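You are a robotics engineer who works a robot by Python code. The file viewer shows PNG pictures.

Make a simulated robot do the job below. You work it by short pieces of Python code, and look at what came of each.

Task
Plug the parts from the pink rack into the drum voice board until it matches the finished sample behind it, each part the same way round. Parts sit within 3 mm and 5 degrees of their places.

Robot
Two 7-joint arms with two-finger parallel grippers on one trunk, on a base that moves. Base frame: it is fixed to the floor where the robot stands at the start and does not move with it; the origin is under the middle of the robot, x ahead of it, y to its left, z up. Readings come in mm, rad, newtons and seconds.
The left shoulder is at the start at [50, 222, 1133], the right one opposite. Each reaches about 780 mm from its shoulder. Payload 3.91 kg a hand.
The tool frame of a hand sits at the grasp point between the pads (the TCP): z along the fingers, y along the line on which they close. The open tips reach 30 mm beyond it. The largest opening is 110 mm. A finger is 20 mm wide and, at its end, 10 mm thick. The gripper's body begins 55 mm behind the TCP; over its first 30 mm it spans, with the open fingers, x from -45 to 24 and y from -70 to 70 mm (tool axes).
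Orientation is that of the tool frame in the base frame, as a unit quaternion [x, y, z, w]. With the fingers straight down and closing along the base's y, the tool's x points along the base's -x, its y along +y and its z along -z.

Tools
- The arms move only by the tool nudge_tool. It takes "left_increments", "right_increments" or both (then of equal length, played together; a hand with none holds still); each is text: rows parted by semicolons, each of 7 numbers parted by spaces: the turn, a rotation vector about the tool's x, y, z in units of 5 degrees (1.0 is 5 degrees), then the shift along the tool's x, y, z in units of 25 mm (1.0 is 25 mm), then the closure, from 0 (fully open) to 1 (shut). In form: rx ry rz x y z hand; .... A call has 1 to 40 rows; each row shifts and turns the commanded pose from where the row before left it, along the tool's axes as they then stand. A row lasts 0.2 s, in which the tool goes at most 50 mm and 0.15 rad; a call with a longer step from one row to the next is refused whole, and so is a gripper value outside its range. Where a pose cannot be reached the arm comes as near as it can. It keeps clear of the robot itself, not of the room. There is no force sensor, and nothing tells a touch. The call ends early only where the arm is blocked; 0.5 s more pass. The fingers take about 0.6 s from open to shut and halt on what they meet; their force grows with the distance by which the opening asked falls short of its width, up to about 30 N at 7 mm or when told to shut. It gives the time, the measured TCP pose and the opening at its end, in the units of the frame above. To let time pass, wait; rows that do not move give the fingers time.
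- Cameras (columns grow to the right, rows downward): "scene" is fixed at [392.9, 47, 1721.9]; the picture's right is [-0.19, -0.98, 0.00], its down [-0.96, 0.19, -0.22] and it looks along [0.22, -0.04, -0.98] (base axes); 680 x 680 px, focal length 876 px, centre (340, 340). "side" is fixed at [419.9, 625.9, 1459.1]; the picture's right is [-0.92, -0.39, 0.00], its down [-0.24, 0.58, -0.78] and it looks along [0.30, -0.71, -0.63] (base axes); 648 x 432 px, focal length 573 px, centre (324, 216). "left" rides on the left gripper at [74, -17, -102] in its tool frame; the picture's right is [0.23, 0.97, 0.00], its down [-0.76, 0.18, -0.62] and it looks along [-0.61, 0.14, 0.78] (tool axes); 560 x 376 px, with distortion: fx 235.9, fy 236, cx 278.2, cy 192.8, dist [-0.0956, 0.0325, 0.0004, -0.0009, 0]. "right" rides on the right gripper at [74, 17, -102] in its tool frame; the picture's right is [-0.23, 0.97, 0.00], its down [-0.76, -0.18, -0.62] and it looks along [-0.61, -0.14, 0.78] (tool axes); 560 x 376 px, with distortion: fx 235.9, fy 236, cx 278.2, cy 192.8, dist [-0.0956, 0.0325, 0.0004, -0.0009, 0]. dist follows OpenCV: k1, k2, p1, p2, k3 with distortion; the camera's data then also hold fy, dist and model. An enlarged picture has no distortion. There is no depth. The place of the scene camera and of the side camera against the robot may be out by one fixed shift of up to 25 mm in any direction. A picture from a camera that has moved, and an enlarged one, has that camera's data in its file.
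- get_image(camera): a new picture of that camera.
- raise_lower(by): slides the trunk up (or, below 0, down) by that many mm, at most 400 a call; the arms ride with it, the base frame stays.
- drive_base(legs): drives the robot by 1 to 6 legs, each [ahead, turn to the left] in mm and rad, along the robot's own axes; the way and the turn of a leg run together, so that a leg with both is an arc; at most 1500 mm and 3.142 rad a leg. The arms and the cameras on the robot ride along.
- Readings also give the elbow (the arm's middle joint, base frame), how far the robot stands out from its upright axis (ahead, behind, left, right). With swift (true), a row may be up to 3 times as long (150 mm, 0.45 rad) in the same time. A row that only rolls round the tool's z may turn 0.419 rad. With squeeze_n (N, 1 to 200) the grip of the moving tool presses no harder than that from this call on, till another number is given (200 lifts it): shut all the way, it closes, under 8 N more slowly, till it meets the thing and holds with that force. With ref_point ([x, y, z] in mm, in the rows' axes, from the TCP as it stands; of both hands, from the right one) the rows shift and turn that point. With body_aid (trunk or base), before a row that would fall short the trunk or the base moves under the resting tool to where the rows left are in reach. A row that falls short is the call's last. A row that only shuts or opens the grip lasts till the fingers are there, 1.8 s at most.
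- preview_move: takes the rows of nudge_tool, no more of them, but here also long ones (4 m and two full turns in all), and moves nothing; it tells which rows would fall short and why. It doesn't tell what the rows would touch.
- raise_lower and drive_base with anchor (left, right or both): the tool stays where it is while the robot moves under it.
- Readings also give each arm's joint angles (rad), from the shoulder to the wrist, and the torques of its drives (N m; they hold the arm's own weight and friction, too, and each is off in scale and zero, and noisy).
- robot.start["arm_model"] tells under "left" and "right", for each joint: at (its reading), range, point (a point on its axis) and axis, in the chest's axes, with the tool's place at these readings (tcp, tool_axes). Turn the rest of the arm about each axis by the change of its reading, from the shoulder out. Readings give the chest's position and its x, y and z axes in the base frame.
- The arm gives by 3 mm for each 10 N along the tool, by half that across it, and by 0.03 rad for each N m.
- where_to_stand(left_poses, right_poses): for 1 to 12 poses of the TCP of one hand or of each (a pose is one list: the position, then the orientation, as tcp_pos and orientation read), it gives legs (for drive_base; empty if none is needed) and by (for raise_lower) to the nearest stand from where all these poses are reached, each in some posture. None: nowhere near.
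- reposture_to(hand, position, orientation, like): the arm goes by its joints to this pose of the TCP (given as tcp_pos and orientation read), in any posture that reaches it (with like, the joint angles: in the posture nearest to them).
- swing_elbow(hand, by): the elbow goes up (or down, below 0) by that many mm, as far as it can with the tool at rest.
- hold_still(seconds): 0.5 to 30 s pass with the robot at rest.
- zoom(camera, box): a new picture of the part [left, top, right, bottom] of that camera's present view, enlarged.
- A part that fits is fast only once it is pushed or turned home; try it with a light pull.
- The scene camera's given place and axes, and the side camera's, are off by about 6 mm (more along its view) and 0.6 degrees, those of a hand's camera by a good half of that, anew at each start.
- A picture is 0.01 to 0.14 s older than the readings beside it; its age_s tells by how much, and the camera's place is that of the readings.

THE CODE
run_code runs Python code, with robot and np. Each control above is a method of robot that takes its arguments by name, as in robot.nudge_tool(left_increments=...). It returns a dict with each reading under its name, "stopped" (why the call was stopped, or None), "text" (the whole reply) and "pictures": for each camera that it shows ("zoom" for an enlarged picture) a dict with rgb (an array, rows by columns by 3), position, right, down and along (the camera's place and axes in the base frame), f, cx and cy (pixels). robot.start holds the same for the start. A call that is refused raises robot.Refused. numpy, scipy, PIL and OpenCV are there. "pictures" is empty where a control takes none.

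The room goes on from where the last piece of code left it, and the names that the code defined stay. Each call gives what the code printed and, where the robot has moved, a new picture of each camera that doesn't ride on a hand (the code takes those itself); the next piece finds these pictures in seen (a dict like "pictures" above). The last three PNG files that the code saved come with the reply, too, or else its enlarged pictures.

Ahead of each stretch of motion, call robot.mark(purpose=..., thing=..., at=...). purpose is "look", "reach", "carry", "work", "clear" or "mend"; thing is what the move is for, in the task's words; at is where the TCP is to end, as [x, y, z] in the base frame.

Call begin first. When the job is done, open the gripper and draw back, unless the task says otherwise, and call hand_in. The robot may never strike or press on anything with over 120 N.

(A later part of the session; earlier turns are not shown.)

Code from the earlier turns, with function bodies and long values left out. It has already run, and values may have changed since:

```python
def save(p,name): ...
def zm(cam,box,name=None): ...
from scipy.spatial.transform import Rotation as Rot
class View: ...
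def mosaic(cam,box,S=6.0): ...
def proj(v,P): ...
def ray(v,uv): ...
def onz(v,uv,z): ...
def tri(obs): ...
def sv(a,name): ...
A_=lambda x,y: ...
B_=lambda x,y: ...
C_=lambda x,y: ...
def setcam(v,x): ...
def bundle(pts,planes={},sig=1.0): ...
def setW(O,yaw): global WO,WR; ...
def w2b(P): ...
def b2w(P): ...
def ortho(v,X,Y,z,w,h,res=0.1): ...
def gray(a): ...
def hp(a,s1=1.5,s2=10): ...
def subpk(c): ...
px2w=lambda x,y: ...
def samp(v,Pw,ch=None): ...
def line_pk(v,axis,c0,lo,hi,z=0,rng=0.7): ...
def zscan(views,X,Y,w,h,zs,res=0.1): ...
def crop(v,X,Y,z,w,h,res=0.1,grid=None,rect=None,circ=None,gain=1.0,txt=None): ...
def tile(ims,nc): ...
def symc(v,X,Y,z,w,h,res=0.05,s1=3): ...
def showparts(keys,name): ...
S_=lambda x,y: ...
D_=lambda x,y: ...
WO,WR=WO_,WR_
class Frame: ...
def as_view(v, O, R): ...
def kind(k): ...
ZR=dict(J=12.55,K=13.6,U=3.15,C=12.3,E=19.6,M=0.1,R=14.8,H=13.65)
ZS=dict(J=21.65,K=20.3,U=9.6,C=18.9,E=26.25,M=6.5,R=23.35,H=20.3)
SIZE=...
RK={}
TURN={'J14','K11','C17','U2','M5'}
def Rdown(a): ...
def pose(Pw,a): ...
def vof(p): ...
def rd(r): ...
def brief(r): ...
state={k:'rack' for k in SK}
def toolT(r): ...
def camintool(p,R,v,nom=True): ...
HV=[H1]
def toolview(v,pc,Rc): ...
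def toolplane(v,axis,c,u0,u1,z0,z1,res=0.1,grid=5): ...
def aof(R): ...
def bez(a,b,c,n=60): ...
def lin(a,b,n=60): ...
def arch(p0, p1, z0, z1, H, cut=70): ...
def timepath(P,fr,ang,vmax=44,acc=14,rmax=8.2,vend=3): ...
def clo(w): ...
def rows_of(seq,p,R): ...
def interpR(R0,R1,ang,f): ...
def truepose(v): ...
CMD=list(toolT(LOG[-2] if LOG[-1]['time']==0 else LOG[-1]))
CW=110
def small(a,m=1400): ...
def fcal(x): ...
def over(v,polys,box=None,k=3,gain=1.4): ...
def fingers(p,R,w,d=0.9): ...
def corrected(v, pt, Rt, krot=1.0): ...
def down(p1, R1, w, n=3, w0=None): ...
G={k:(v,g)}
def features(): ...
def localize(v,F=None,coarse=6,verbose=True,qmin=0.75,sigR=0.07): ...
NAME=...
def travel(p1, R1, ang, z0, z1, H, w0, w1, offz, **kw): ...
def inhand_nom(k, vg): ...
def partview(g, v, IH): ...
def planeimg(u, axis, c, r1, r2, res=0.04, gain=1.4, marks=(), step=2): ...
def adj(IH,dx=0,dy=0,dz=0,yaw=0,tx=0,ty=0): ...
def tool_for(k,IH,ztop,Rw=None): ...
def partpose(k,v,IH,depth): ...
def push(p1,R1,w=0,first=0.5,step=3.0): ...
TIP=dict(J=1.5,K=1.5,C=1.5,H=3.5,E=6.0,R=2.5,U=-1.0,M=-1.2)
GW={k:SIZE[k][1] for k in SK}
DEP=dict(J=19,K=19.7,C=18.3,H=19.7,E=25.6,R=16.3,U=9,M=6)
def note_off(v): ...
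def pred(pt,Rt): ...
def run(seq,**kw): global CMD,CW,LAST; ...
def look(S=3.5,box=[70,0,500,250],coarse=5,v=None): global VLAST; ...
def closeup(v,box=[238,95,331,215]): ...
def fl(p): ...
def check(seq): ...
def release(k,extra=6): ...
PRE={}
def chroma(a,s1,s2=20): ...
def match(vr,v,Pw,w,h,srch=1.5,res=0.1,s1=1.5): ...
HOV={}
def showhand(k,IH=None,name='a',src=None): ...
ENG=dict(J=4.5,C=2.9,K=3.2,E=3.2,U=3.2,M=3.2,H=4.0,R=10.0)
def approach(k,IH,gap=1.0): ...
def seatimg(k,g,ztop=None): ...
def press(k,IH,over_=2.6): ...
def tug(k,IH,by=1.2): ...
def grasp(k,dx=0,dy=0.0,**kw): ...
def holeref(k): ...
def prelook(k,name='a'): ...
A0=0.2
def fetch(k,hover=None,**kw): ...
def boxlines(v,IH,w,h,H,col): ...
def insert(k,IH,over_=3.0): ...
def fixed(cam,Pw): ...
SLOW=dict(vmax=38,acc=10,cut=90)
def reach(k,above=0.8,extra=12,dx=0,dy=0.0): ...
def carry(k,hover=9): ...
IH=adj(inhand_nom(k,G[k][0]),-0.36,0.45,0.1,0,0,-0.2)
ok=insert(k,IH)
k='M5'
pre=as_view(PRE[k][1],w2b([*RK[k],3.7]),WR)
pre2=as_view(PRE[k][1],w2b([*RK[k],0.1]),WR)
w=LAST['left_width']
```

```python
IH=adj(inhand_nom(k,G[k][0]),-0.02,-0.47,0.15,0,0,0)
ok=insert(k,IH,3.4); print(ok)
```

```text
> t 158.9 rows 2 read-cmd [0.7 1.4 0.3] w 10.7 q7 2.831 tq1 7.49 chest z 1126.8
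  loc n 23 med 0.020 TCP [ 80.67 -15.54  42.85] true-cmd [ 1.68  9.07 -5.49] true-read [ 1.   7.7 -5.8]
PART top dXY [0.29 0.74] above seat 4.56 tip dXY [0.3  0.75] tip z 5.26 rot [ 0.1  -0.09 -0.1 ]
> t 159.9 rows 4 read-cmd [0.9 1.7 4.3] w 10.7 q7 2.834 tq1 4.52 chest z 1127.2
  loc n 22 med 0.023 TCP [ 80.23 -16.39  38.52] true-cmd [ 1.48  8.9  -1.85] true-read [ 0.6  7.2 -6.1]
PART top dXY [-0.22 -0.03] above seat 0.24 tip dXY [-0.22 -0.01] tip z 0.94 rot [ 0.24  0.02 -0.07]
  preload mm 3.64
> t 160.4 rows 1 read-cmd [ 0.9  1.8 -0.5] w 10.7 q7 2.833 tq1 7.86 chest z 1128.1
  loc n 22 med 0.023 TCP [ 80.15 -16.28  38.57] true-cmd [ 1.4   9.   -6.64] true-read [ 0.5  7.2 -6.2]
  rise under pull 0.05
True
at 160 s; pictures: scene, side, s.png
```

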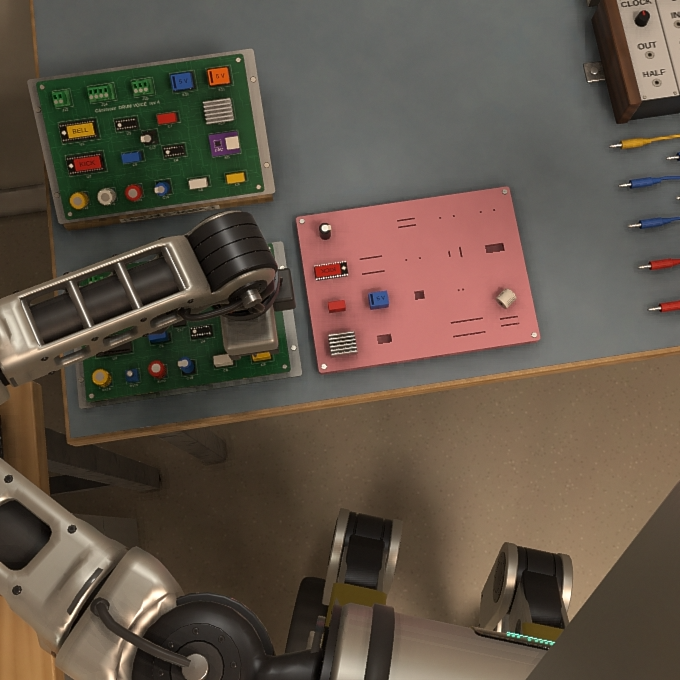

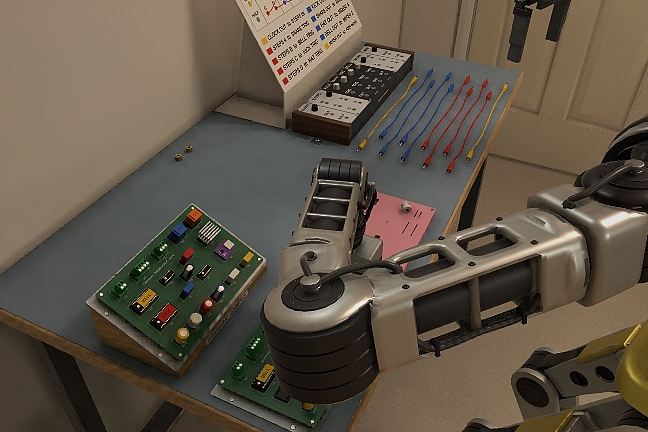

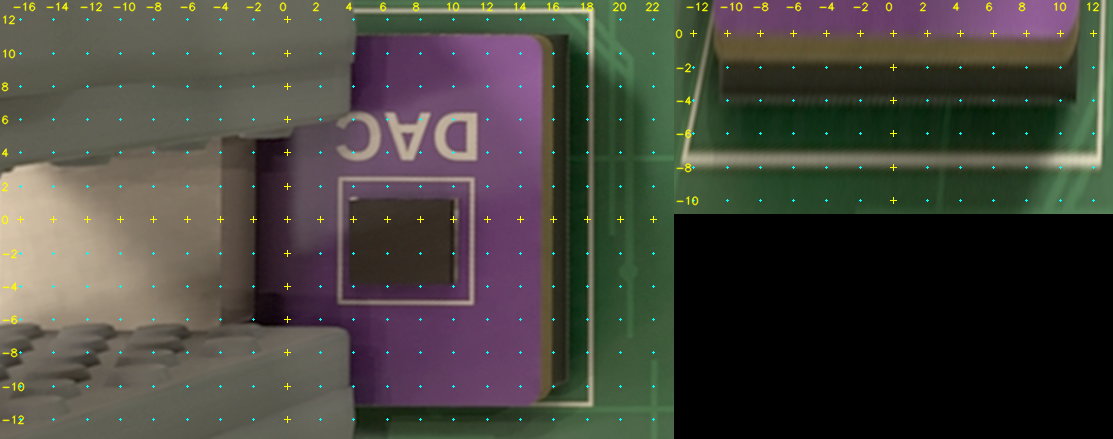

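```python
PICKA={'C17':180}; TURN.discard('C17')
def Rrack(k): return WR@Rot.from_euler('z',PICKA.get(k,0),degrees=True).as_matrix()
def inhand_nom(k,vg): return vg.Rt.T@(w2b([*RK[k],ZR[kind(k)]])-vg.pt), vg.Rt.T@Rrack(k)
def turn_to(R1):
    a0=(aof(CMD[1])+90)%360-90; a1=(aof(R1)+90)%360-90; return round((a1-a0)/180)*180
def reach(k,above=0.8,extra=12,dx=0,dy=0.0):
    v=HV[-1]; kd=kind(k)
    pt=w2b([RK[k][0]+dx,RK[k][1]+dy,TIP[kd]+30+above]); p1,R1=pred(pt,Rdown(A0+PICKA.get(k,0)))
    seq=travel(p1,R1,turn_to(R1),max(b2w(v.pt)[2]+20,64),70,100,CW,GW[k]+extra,p1[2]-pt[2],**SLOW)
    seq=[(q,R,CW if b2w(q)[2]<6+62 and i<5 else GW[k]+extra) for i,(q,R,w) in enumerate(seq)]
    check(seq); robot.mark(purpose='reach',thing=NAME[k],at=fl(p1)); run(seq)
    v=look(); note_off(v); print('  miss',(v.pt-pt)@WR)
    PRE[k]=(v,closeup(v)); return v
def grasp(k,dx=0,dy=0.0,**kw):
    v=HV[-1]; pt=w2b([RK[k][0]+dx,RK[k][1]+dy,TIP[kind(k)]+30]); p1,R1=corrected(v,pt,Rdown(A0+PICKA.get(k,0)))
    robot.mark(purpose='reach',thing=NAME[k],at=fl(p1))
    run([(p1,R1,CW),(p1,R1,0)],**kw); state[k]='hand'
    v=look(); print('  miss',(v.pt-pt)@WR); G[k]=(v,closeup(v)); return v
def carry(k,hover=9):
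    vg=G[k][0]; IH=inhand_nom(k,vg); kd=kind(k)
    pt,Rt=tool_for(k,IH,ZS[kd]+hover); p1,R1=pred(pt,Rt)
    low=b2w(vg.pt)[2]-(ZR[kd]-DEP[kd])
    seq=travel(p1,R1,turn_to(R1),low+24,max(low+40,b2w(pt)[2]+16),max(low+68,b2w(pt)[2]+42),0,0,p1[2]-pt[2],**SLOW)
    check(seq); robot.mark(purpose='carry',thing=NAME[k],at=fl(p1)); run(seq)
    v=look(); note_off(v); print('  miss',(v.pt-pt)@WR); g=closeup(v); HOV[k]=(v,g); return v
def showhand(k,IH=None,name='a',src=None):
    kd=kind(k); w,h=SIZE[k]; h=max(h,GW[k]); IH=inhand_nom(k,G[k][0]) if IH is None else IH
    v,g=HOV[k] if src is None else src
    pre=as_view(PRE[k][1],w2b([*RK[k],ZR[kd]]),Rrack(k)); now=partview(g,v,IH)
    res=0.05 if w<27 else 0.06
    r1=(-w/2-2,w/2+3); r2=(-h/2-2,h/2+2); zr=(-DEP[kd]-3,2)
    tops=tile([planeimg(pre,2,0,r1,r2,res),planeimg(now,2,0,r1,r2,res)],1); ends=tile([planeimg(pre,0,w/2,r2,zr,res),planeimg(now,0,w/2,r2,zr,res)],2)
    o=np.zeros((max(tops.shape[0],ends.shape[0]),tops.shape[1]+ends.shape[1],3),np.uint8); o[:tops.shape[0],:tops.shape[1]]=tops; o[:ends.shape[0],tops.shape[1]:]=ends
    sv(o,name)
release('M5')
k='C17'; fetch(k,hover=8.5)
```

```text
> t 161.0 rows 1 read-cmd [1.4 1.8 0.5] w 18.0 q7 2.833 tq1 8.01 chest z 1128.3
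> t 163.8 rows 12 read-cmd [ 1.1  0.8 -0.3] w 24.8 q7 2.763 tq1 12.37 chest z 1128.8
  loc n 9 med 0.064 TCP [169.23  73.43  36.13] true-cmd [ 2.66  9.24 -6.17] true-read [ 1.6  8.4 -5.9]
  miss [ 1.58 -0.22 -0.67]
> t 164.5 rows 2 read-cmd [1.5 1.3 0.6] w 11.5 q7 2.759 tq1 11.41 chest z 1128.8
  loc n 9 med 0.057 TCP [167.47  73.8   36.42] true-cmd [ 2.48  9.39 -5.75] true-read [ 1.   8.1 -6.3]
  miss [-0.18  0.15  0.42]
> t 170.4 rows 28 read-cmd [0.3 2.6 2.1] w 11.5 q7 -0.585 tq1 5.55 chest z 1131.0
  loc n 27 med 0.015 TCP [-1.78  1.96 52.53] true-cmd [ 0.39  9.81 -4.52] true-read [ 0.1  7.2 -6.6]
  miss [-0.05  1.2   0.96]
hole 1.0
at 170 s; pictures: scene, side, a.png
```

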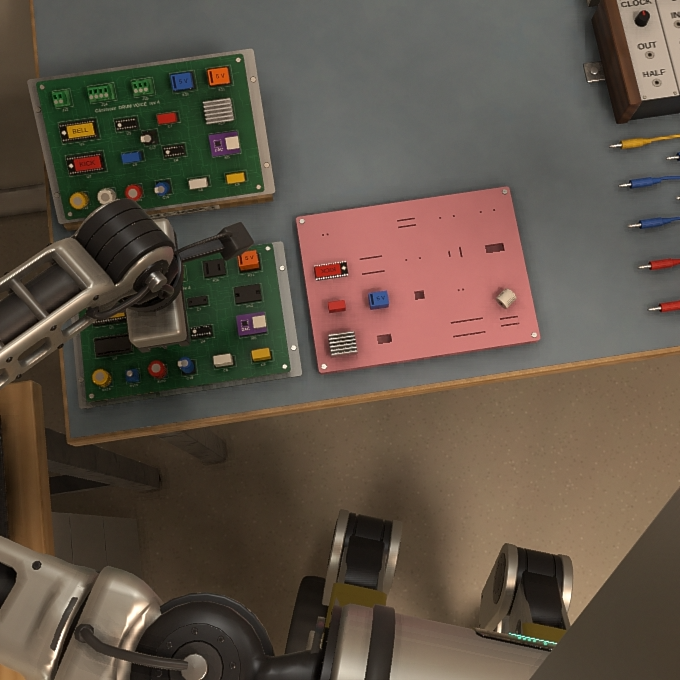

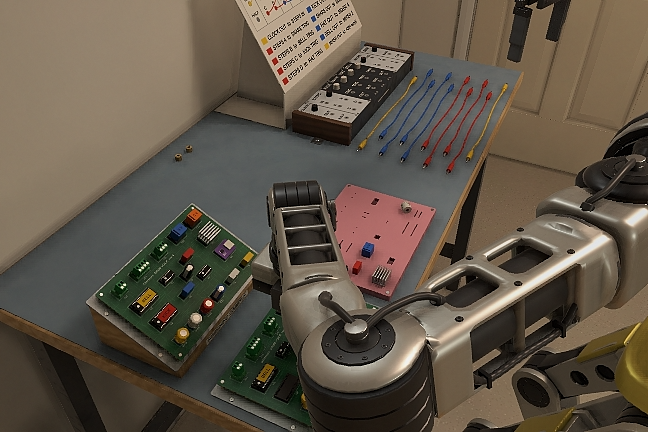

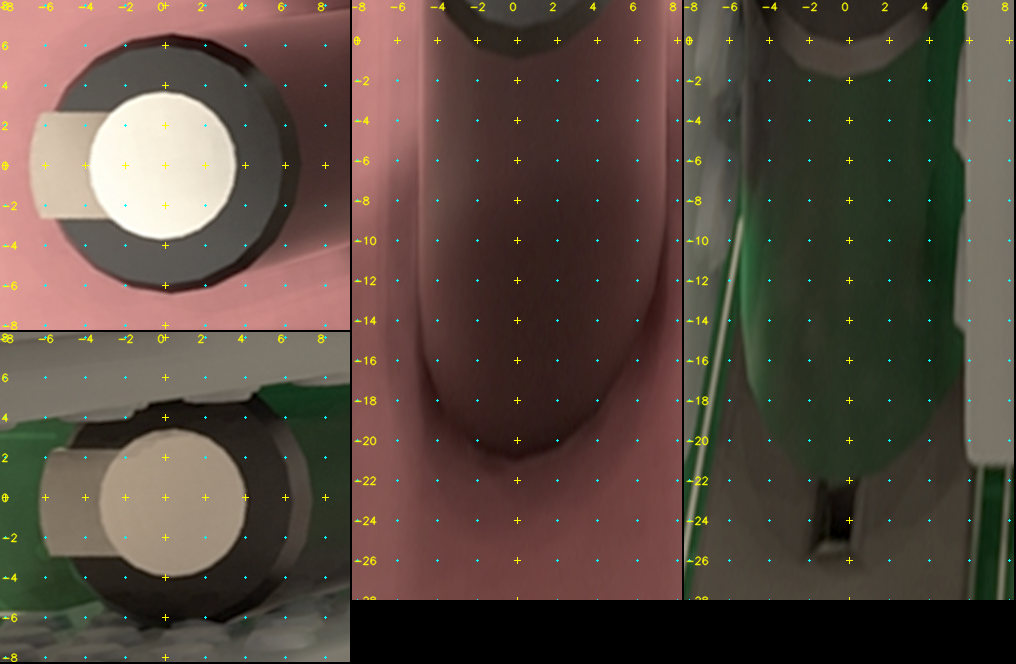

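```python
IH=adj(inhand_nom(k,G[k][0]),0.4,-0.3,-0.1,0,0,0)
ok=insert(k,IH); print(ok)
```

```text
> t 171.2 rows 2 read-cmd [2.  1.5 1.4] w 11.5 q7 -0.581 tq1 6.16 chest z 1131.0
  loc n 25 med 0.014 TCP [-0.83  0.48 47.04] true-cmd [ 1.69  9.24 -5.16] true-read [-0.3  7.7 -6.5]
PART top dXY [ 1.24 -0.65] above seat 3.87 tip dXY [ 1.15 -0.77] tip z 5.12 rot [-0.26  0.21  0.17]
> t 172.3 rows 4 read-cmd [1.1 1.9 4.4] w 11.4 q7 -0.586 tq1 4.37 chest z 1131.9
  loc n 26 med 0.013 TCP [-2.39  1.14 42.81] true-cmd [ 1.43  9.32 -2.51] true-read [ 0.3  7.5 -6.9]
PART top dXY [-0.31  0.06] above seat -0.36 tip dXY [-0.37  0.04] tip z 0.89 rot [-0.06  0.15  0.2 ]
  preload mm 2.64
> t 172.9 rows 1 read-cmd [0.9 2.  0.6] w 11.4 q7 -0.599 tq1 6.41 chest z 1130.9
  loc n 26 med 0.010 TCP [-2.5   1.2  42.83] true-cmd [ 1.31  9.37 -6.34] true-read [ 0.4  7.4 -6.9]
  rise under pull 0.02
True
at 173 s; pictures: scene, side, s.png
```

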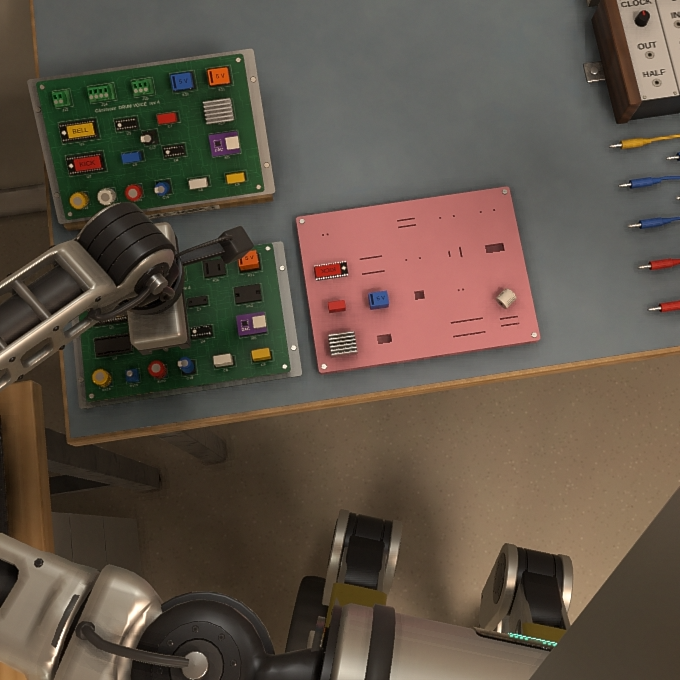

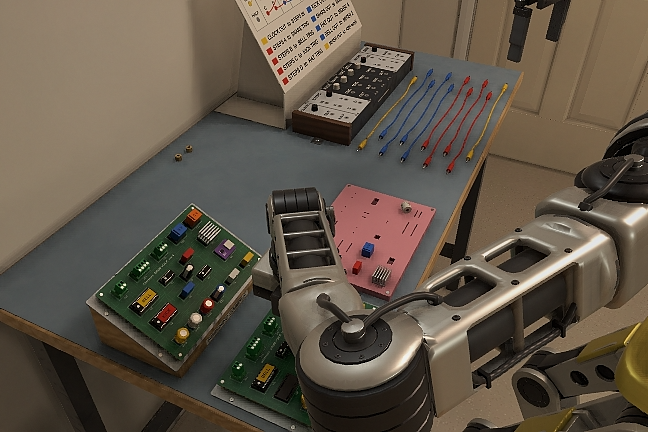

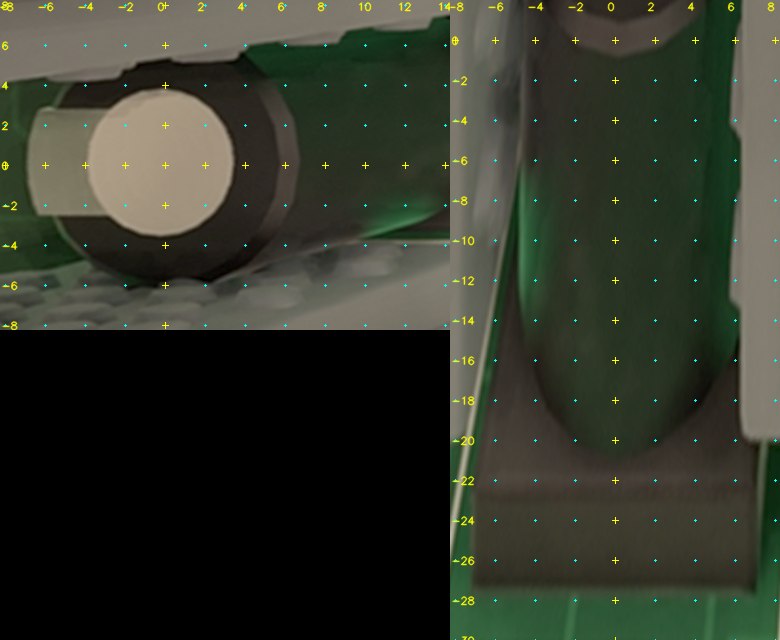

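```python
release('C17')
k='K10'; fetch(k,hover=8.5)
```

```text
> t 173.4 rows 1 read-cmd [-0.2  1.8  2.1] w 18.5 q7 -0.602 tq1 6.92 chest z 1131.1
> t 176.6 rows 14 read-cmd [1.3 2.6 0.5] w 27.5 q7 -0.047 tq1 11.1 chest z 1131.7
  loc n 10 med 0.086 TCP [213.81 -10.47  32.62] true-cmd [ 3.75  9.66 -6.05] true-read [ 2.4  7.  -6.5]
  miss [ 0.7   0.78 -0.18]
> t 177.3 rows 2 read-cmd [0.8 2.5 2.5] w 14.0 q7 -0.052 tq1 10.87 chest z 1131.7
  loc n 9 med 0.060 TCP [212.83 -11.27  32.54] true-cmd [ 3.46  9.64 -5.51] true-read [ 2.7  7.2 -8. ]
  miss [-0.28 -0.02  0.54]
> t 180.2 rows 13 read-cmd [0.2 0.1 1.4] w 14.0 q7 -0.583 tq1 8.81 chest z 1131.7
  loc n 23 med 0.020 TCP [41.99 53.35 47.84] true-cmd [ 0.82  9.97 -5.35] true-read [ 0.6  9.8 -6.7]
  miss [-0.29  0.99  0.1 ]
hole 0.9999534161490683
at 180 s; pictures: scene, side, a.png
```

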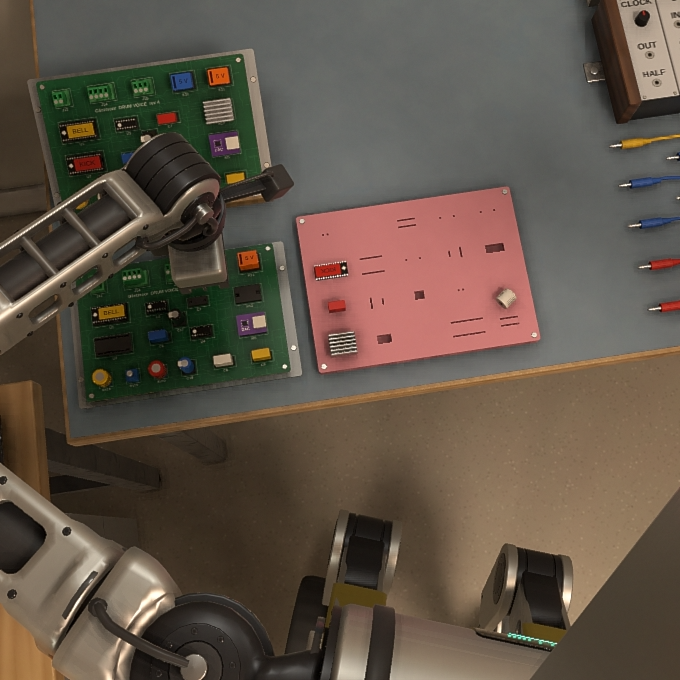

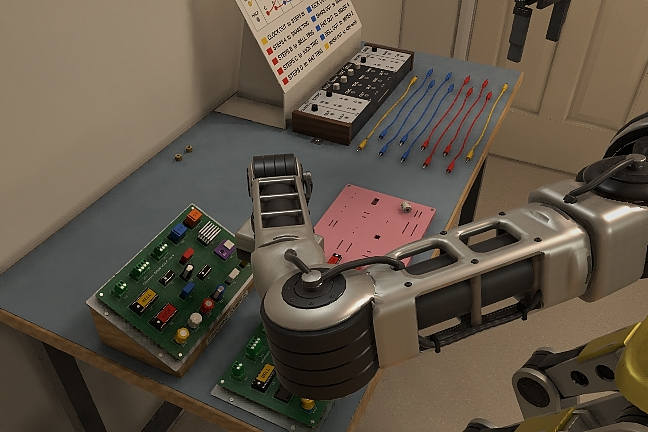

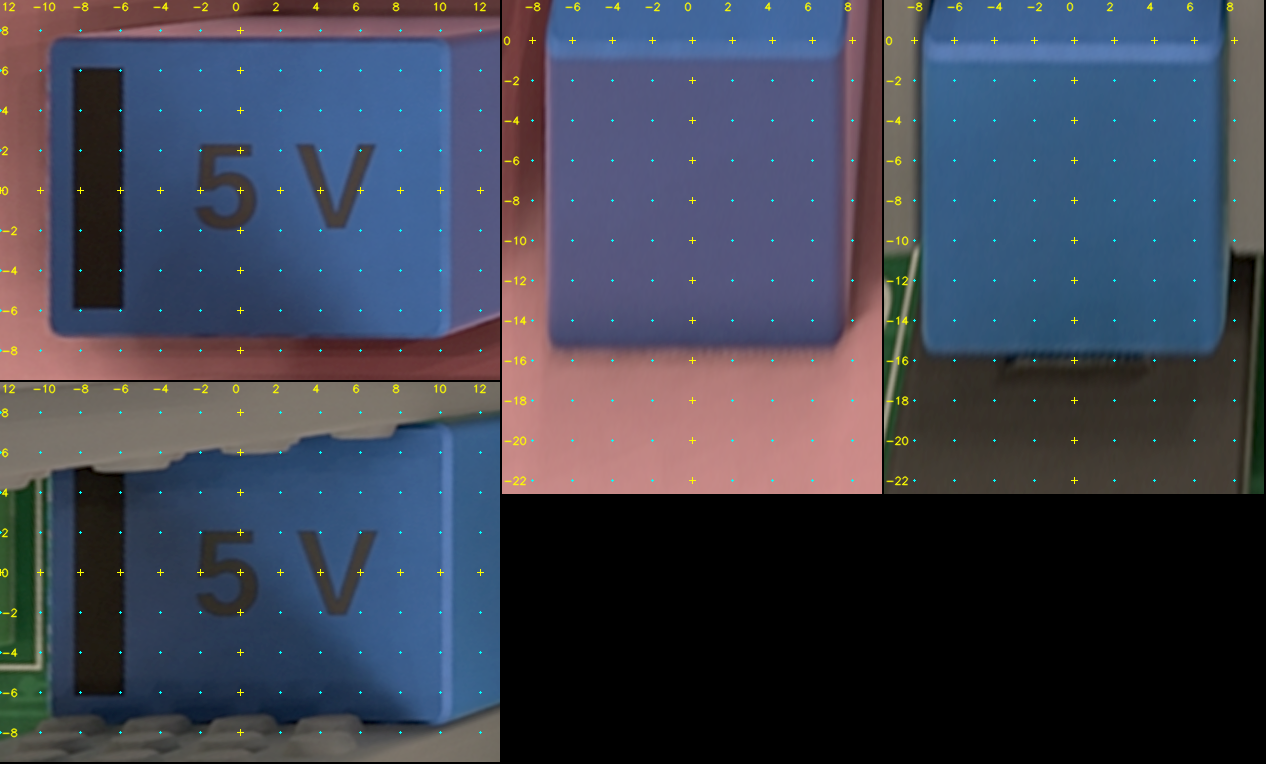

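```python
IH=adj(inhand_nom(k,G[k][0]),0.15,-0.12,0,0,0,0)
ok=insert(k,IH); print(ok)
if ok:
    release('K10'); k='C7'; fetch(k)
```

```text
> t 181.2 rows 2 read-cmd [-0.7  2.1 -0.3] w 14.0 q7 -0.576 tq1 8.36 chest z 1131.7
  loc n 22 med 0.019 TCP [42.8  52.88 43.71] true-cmd [ 1.49 10.37 -5.69] true-read [ 2.2  8.3 -5.3]
PART top dXY [0.72 0.39] above seat 4.46 tip dXY [0.77 0.38] tip z 5.06 rot [-0.02 -0.14 -0.04]
> t 182.1 rows 4 read-cmd [1.6 2.4 3.6] w 14.0 q7 -0.576 tq1 5.58 chest z 1131.8
  loc n 21 med 0.017 TCP [41.82 52.37 39.25] true-cmd [ 1.18 10.26 -2.68] true-read [-0.4  7.8 -6.3]
PART top dXY [-0.25  0.01] above seat 0.01 tip dXY [-0.19  0.14] tip z 0.61 rot [ 0.37 -0.18 -0.01]
  preload mm 3.01
> t 182.6 rows 1 read-cmd [ 1.6  2.5 -0.6] w 14.0 q7 -0.576 tq1 8.49 chest z 1132.4
  loc n 21 med 0.017 TCP [41.83 52.43 39.27] true-cmd [ 1.19 10.31 -6.86] true-read [-0.4  7.8 -6.3]
  rise under pull 0.02
True
> t 183.3 rows 1 read-cmd [0.6 1.4 0.8] w 20.8 q7 -0.576 tq1 9.1 chest z 1131.7
> t 186.0 rows 12 read-cmd [-0.1  1.8  1.1] w 20.8 q7 -0.113 tq1 10.17 chest z 1127.4
  loc n 10 med 0.098 TCP [166.41 -10.99  32.78] true-cmd [ 1.3   9.21 -5.8 ] true-read [ 1.4  7.4 -6.9]
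  miss [-1.24  0.26 -0.02]
> t 186.7 rows 2 read-cmd [-0.3 -0.3  1.6] w 7.8 q7 -0.112 tq1 9.68 chest z 1127.5
  loc n 11 med 0.106 TCP [167.43 -11.35  32.13] true-cmd [ 1.08  9.11 -5.67] true-read [ 1.3  9.4 -7.2]
  miss [-0.22 -0.1   0.13]
> t 189.6 rows 12 read-cmd [-0.5  2.2 -0.3] w 7.8 q7 -0.557 tq1 7.47 chest z 1131.1
  loc n 19 med 0.016 TCP [19.82 18.15 45.61] true-cmd [ 0.41  9.18 -5.92] true-read [ 0.9  7.  -5.6]
  miss [-0.27  0.18 -0.52]
hole 1.0
at 190 s; pictures: scene, side, s.png, a.png
```

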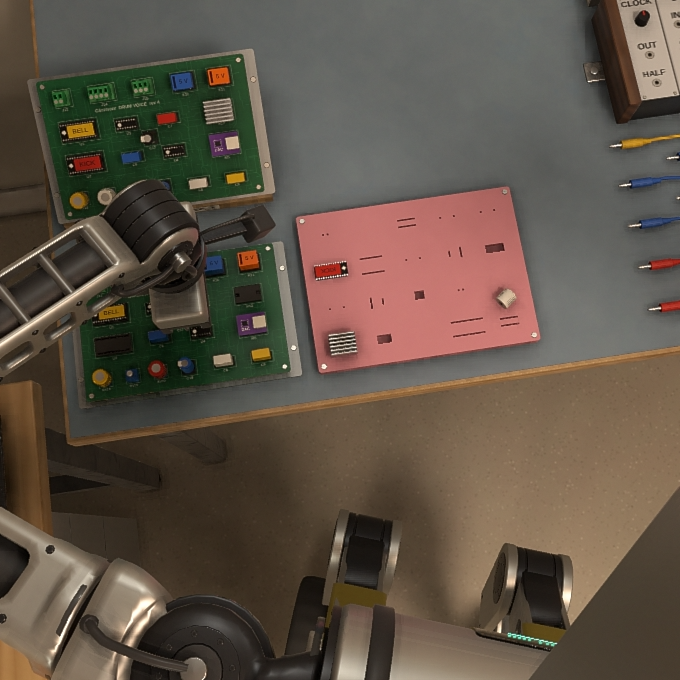

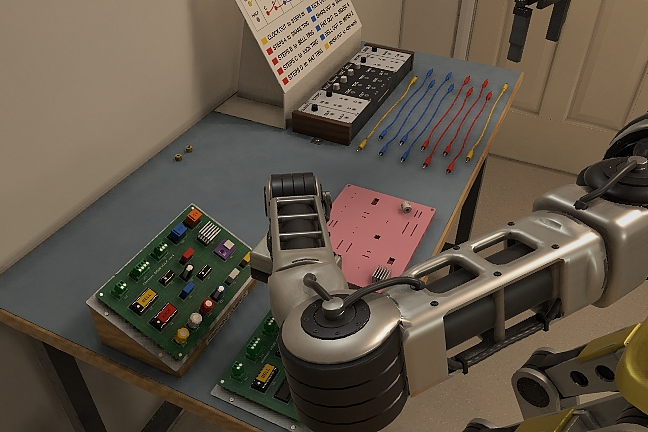

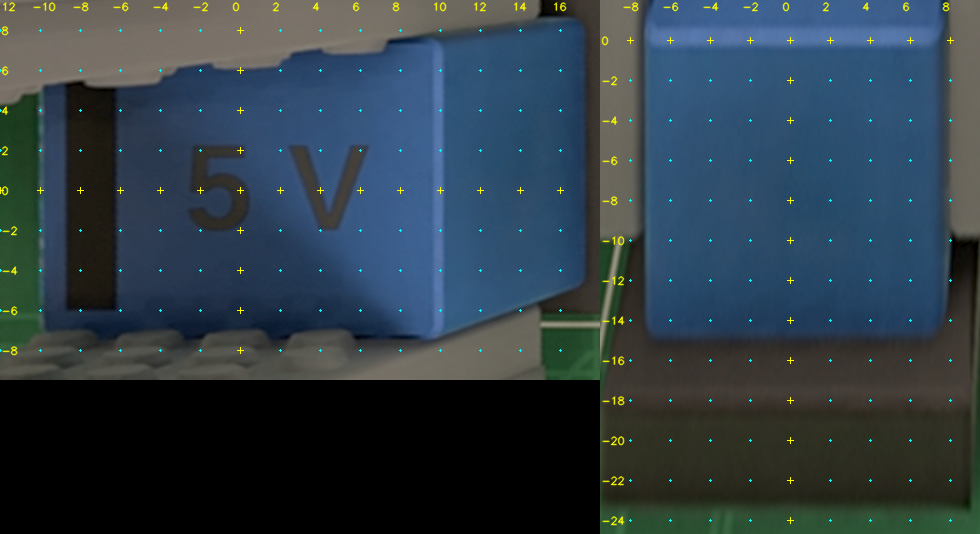

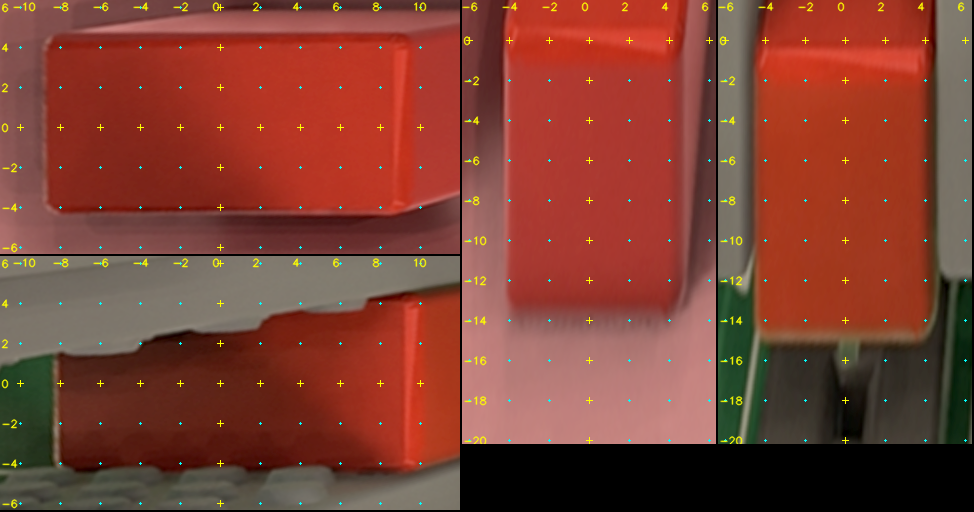

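```python
IH=adj(inhand_nom(k,G[k][0]),0.52,-0.15,-0.05,0,0,-0.6)
ok=insert(k,IH); print(ok)
if ok:
    release('C7'); TIP['H']=4.0; k='H12'; fetch(k,hover=10)
```

```text
> t 190.3 rows 2 read-cmd [0.  2.5 1.4] w 7.8 q7 -0.543 tq1 7.11 chest z 1131.0
  loc n 19 med 0.017 TCP [20.02 17.63 42.95] true-cmd [ 0.65  8.7  -5.66] true-read [ 0.6  6.2 -7.1]
PART top dXY [ 0.2  -0.48] above seat 4.17 tip dXY [ 0.17 -0.48] tip z 5.87 rot [0.01 0.11 0.01]
> t 191.3 rows 4 read-cmd [0.8 2.  5.2] w 7.7 q7 -0.543 tq1 5.02 chest z 1129.9
  loc n 18 med 0.018 TCP [19.87 18.   39.06] true-cmd [ 0.73  8.58 -2.38] true-read [-0.   6.6 -7.6]
PART top dXY [ 0.03 -0.09] above seat 0.27 tip dXY [-0.02 -0.07] tip z 1.97 rot [0.07 0.16 0.02]
  preload mm 3.27
> t 191.8 rows 1 read-cmd [0.9 2.  0.7] w 8.0 q7 -0.541 tq1 8.04 chest z 1131.1
  loc n 18 med 0.018 TCP [19.91 18.04 39.06] true-cmd [ 0.77  8.62 -6.85] true-read [-0.1  6.6 -7.6]
  rise under pull 0.00
True
> t 192.4 rows 1 read-cmd [1.4 0.9 1.8] w 14.8 q7 -0.538 tq1 7.55 chest z 1131.2
> t 195.4 rows 13 read-cmd [1.1 0.8 0.9] w 33.8 q7 0.031 tq1 8.72 chest z 1124.8
  loc n 12 med 0.072 TCP [167.74 -53.8   35.49] true-cmd [ 2.46  8.68 -5.12] true-read [ 1.3  7.9 -6.1]
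  miss [ 0.09 -0.1   0.69]
> t 196.1 rows 2 read-cmd [0.7 1.7 0.8] w 20.8 q7 0.031 tq1 8.87 chest z 1124.8
  loc n 11 med 0.051 TCP [167.77 -53.43  33.48] true-cmd [ 2.58  8.95 -5.65] true-read [ 1.9  7.2 -6.5]
  miss [ 0.12  0.27 -0.52]
> t 198.9 rows 12 read-cmd [1.1 2.  2.1] w 20.8 q7 -0.401 tq1 8.62 chest z 1134.9
  loc n 11 med 0.055 TCP [75.55 18.76 50.29] true-cmd [ 1.9   9.52 -5.4 ] true-read [ 0.8  7.6 -7.5]
  miss [0.58 0.45 0.17]
hole 1.0
at 199 s; pictures: scene, side, s.png, a.png
```

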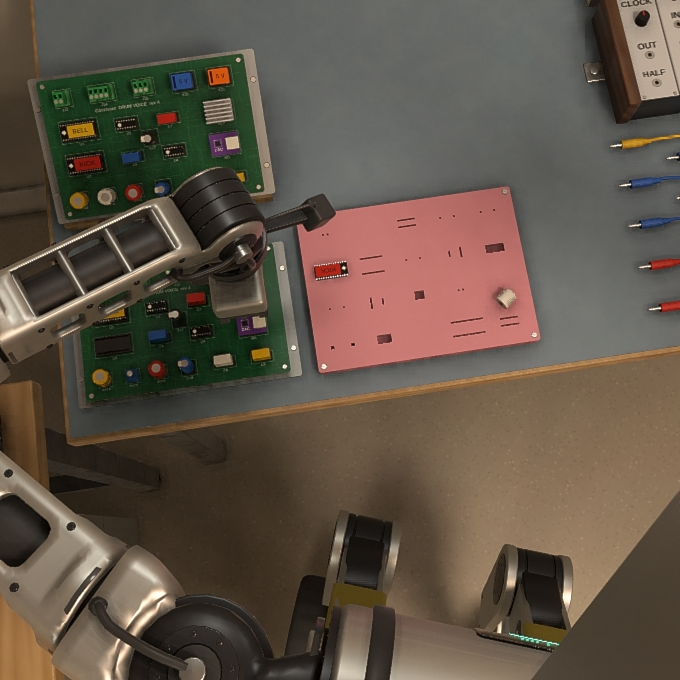

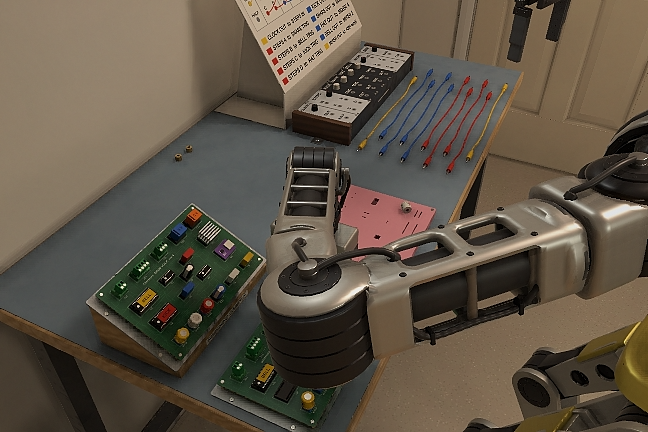

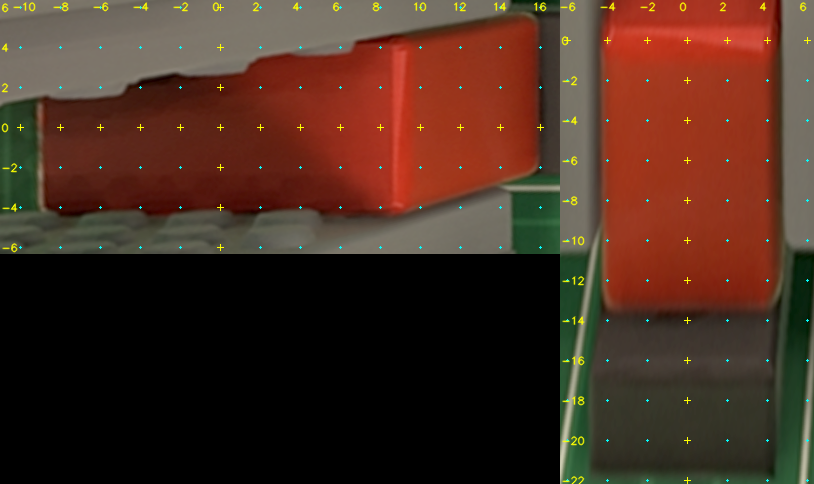

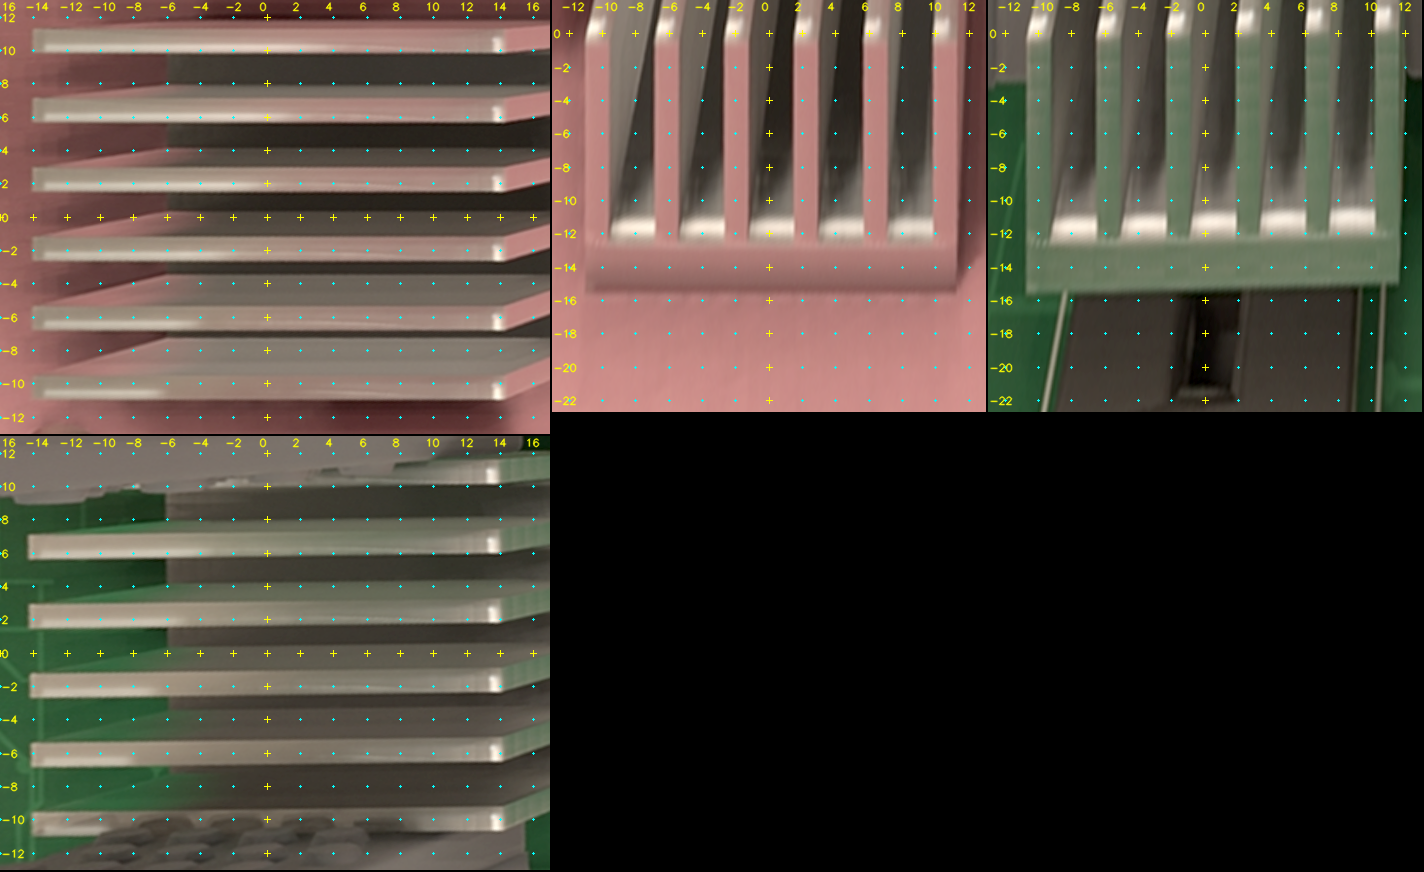

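```python
IH=adj(inhand_nom(k,G[k][0]),-0.1,0.28,0,0.65,0,0)
ok=insert(k,IH,3.4); print(ok)
```

```text
> t 199.7 rows 2 read-cmd [1.2 1.4 0.7] w 20.8 q7 -0.407 tq1 8.24 chest z 1134.9
  loc n 12 med 0.061 TCP [75.78 18.26 45.29] true-cmd [ 2.61  9.76 -5.24] true-read [ 1.4  8.4 -6. ]
PART top dXY [0.7  0.34] above seat 5.16 tip dXY [0.69 0.45] tip z 5.76 rot [0.31 0.03 0.07]
> t 200.8 rows 4 read-cmd [1.9 3.5 5.1] w 20.8 q7 -0.407 tq1 5.41 chest z 1134.6
  loc n 12 med 0.082 TCP [75.1  17.95 40.14] true-cmd [ 2.64  9.68 -1.83] true-read [ 0.8  6.2 -6.9]
PART top dXY [-0.04  0.01] above seat 0.01 tip dXY [-0.1  0.1] tip z 0.61 rot [0.25 0.2  0.13]
  preload mm 3.41
> t 201.3 rows 1 read-cmd [1.9 3.5 0.6] w 20.8 q7 -0.407 tq1 8.94 chest z 1133.4
  loc n 12 med 0.076 TCP [75.13 17.99 40.13] true-cmd [ 2.67  9.71 -6.44] true-read [ 0.8  6.2 -7. ]
  rise under pull -0.00
True
at 201 s; pictures: scene, side, s.png
```

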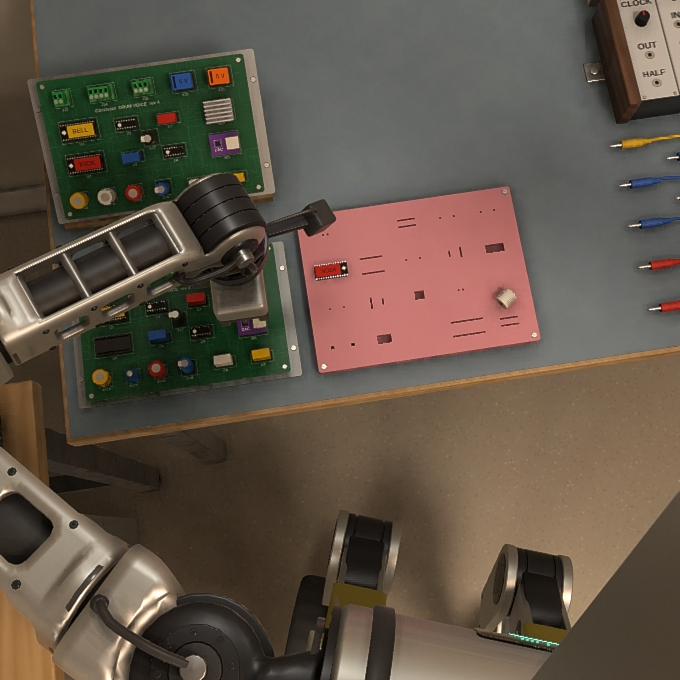

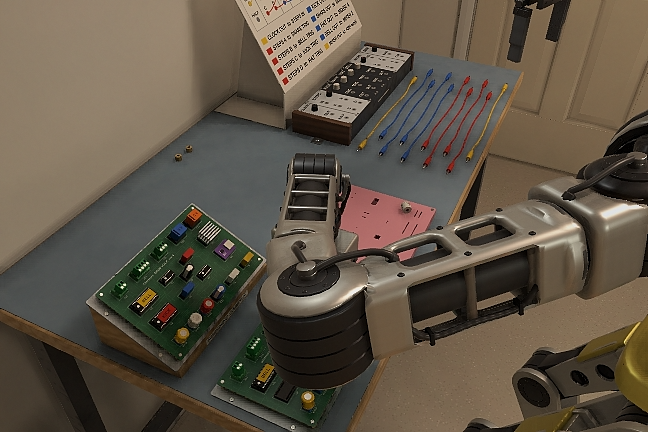

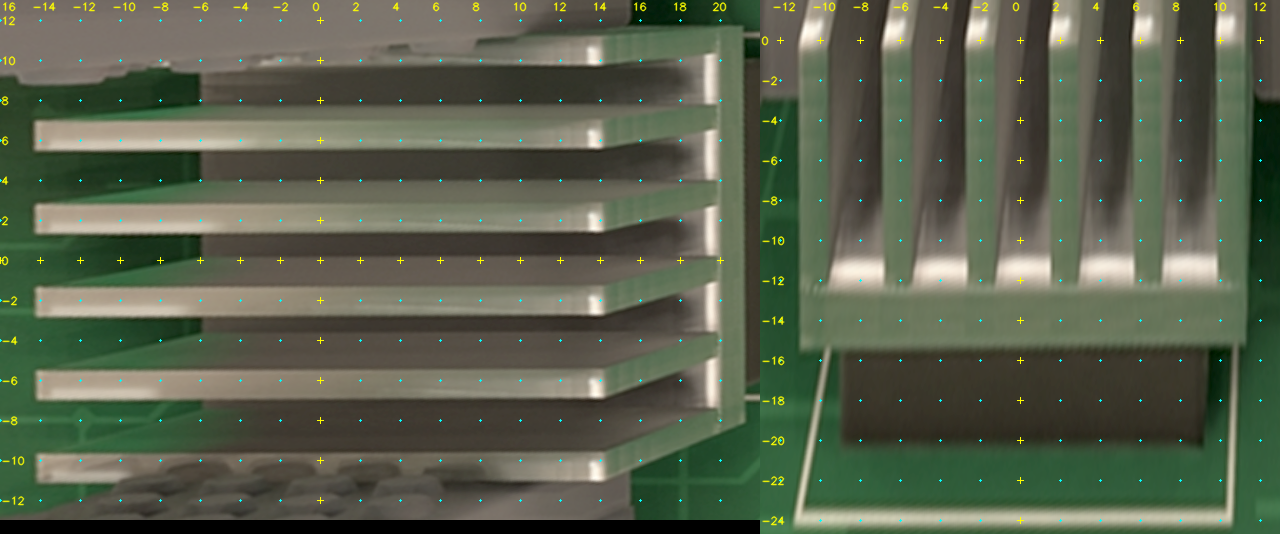

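```python
release('H12',4.0)
k='U2'; TIP['U']=0.6; fetch(k,hover=8,above=1.0)
```

```text
> t 201.9 rows 1 read-cmd [1.1 2.2 0.7] w 25.7 q7 -0.407 tq1 8.93 chest z 1133.7
> t 204.4 rows 11 read-cmd [ 0.2  2.3 -0.1] w 28.0 q7 -0.246 tq1 10.96 chest z 1132.8
  loc n 13 med 0.089 TCP [167.85  32.32  30.89] true-cmd [ 2.76 10.34 -6.46] true-read [ 2.6  8.  -6.4]
  miss [ 0.2   1.12 -0.71]
> t 205.1 rows 2 read-cmd [1.4 1.3 0.6] w 14.7 q7 -0.243 tq1 10.82 chest z 1132.8
  loc n 11 med 0.068 TCP [167.88  31.06  30.88] true-cmd [ 2.99 10.2  -6.18] true-read [ 1.6  8.9 -6.8]
  miss [ 0.23 -0.14  0.28]
> t 210.9 rows 27 read-cmd [-0.2  4.   2.5] w 14.7 q7 2.33 tq1 3.86 chest z 1129.3
  loc n 18 med 0.020 TCP [-74.33 -14.34  45.85] true-cmd [ 0.56 10.31 -4.69] true-read [ 0.7  6.3 -7.2]
  miss [0.5  1.74 0.52]
hole 1.0
at 211 s; pictures: scene, side, a.png
```

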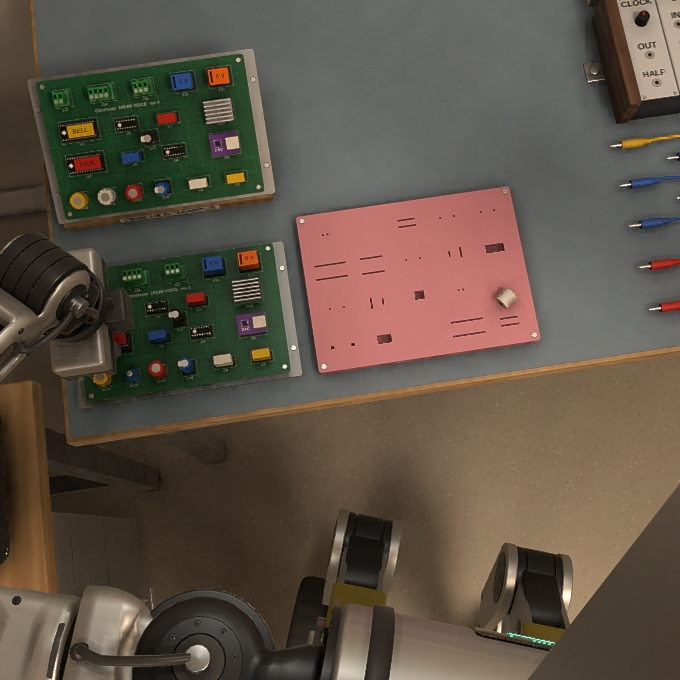

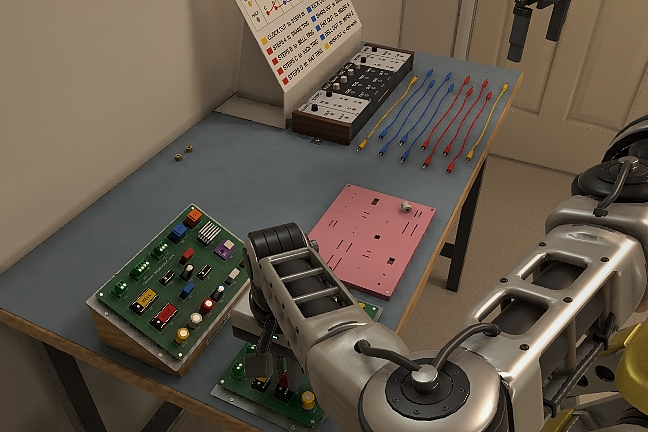

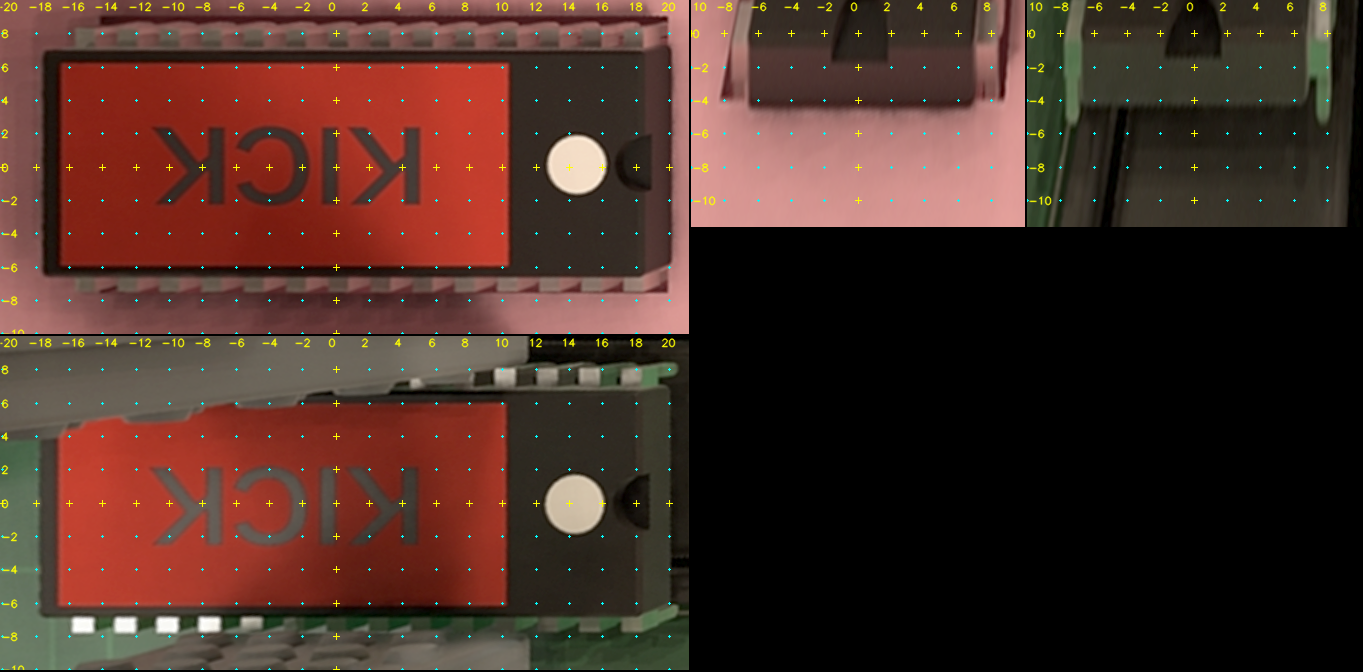

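```python
IH=adj(inhand_nom(k,G[k][0]),0.0,-0.1,0.15,0,0,0)
ok=insert(k,IH,3.4); print(ok)
```

```text
> t 211.5 rows 2 read-cmd [1.3 0.9 0.6] w 14.7 q7 2.342 tq1 3.94 chest z 1129.3
  loc n 18 med 0.010 TCP [-74.87 -17.28  41.62] true-cmd [ 0.51  9.21 -4.85] true-read [-0.8  8.3 -5.4]
PART top dXY [-0.1  -1.11] above seat 4.44 tip dXY [-0.11 -1.11] tip z 5.44 rot [-0.03  0.12  0.27]
> t 212.6 rows 4 read-cmd [0.8 2.  5.5] w 14.7 q7 2.342 tq1 1.79 chest z 1129.3
  loc n 17 med 0.017 TCP [-74.94 -16.22  37.57] true-cmd [ 0.41  9.17 -1.06] true-read [-0.4  7.1 -6.6]
PART top dXY [-0.15 -0.01] above seat 0.39 tip dXY [-0.17  0.  ] tip z 1.39 rot [0.07 0.1  0.28]
  preload mm 3.79
> t 213.1 rows 1 read-cmd [0.8 2.  0.5] w 14.7 q7 2.342 tq1 4.6 chest z 1129.0
  loc n 17 med 0.015 TCP [-74.92 -16.17  37.57] true-cmd [ 0.42  9.22 -6.05] true-read [-0.4  7.2 -6.6]
  rise under pull 0.00
True
at 213 s; pictures: scene, side, s.png
```

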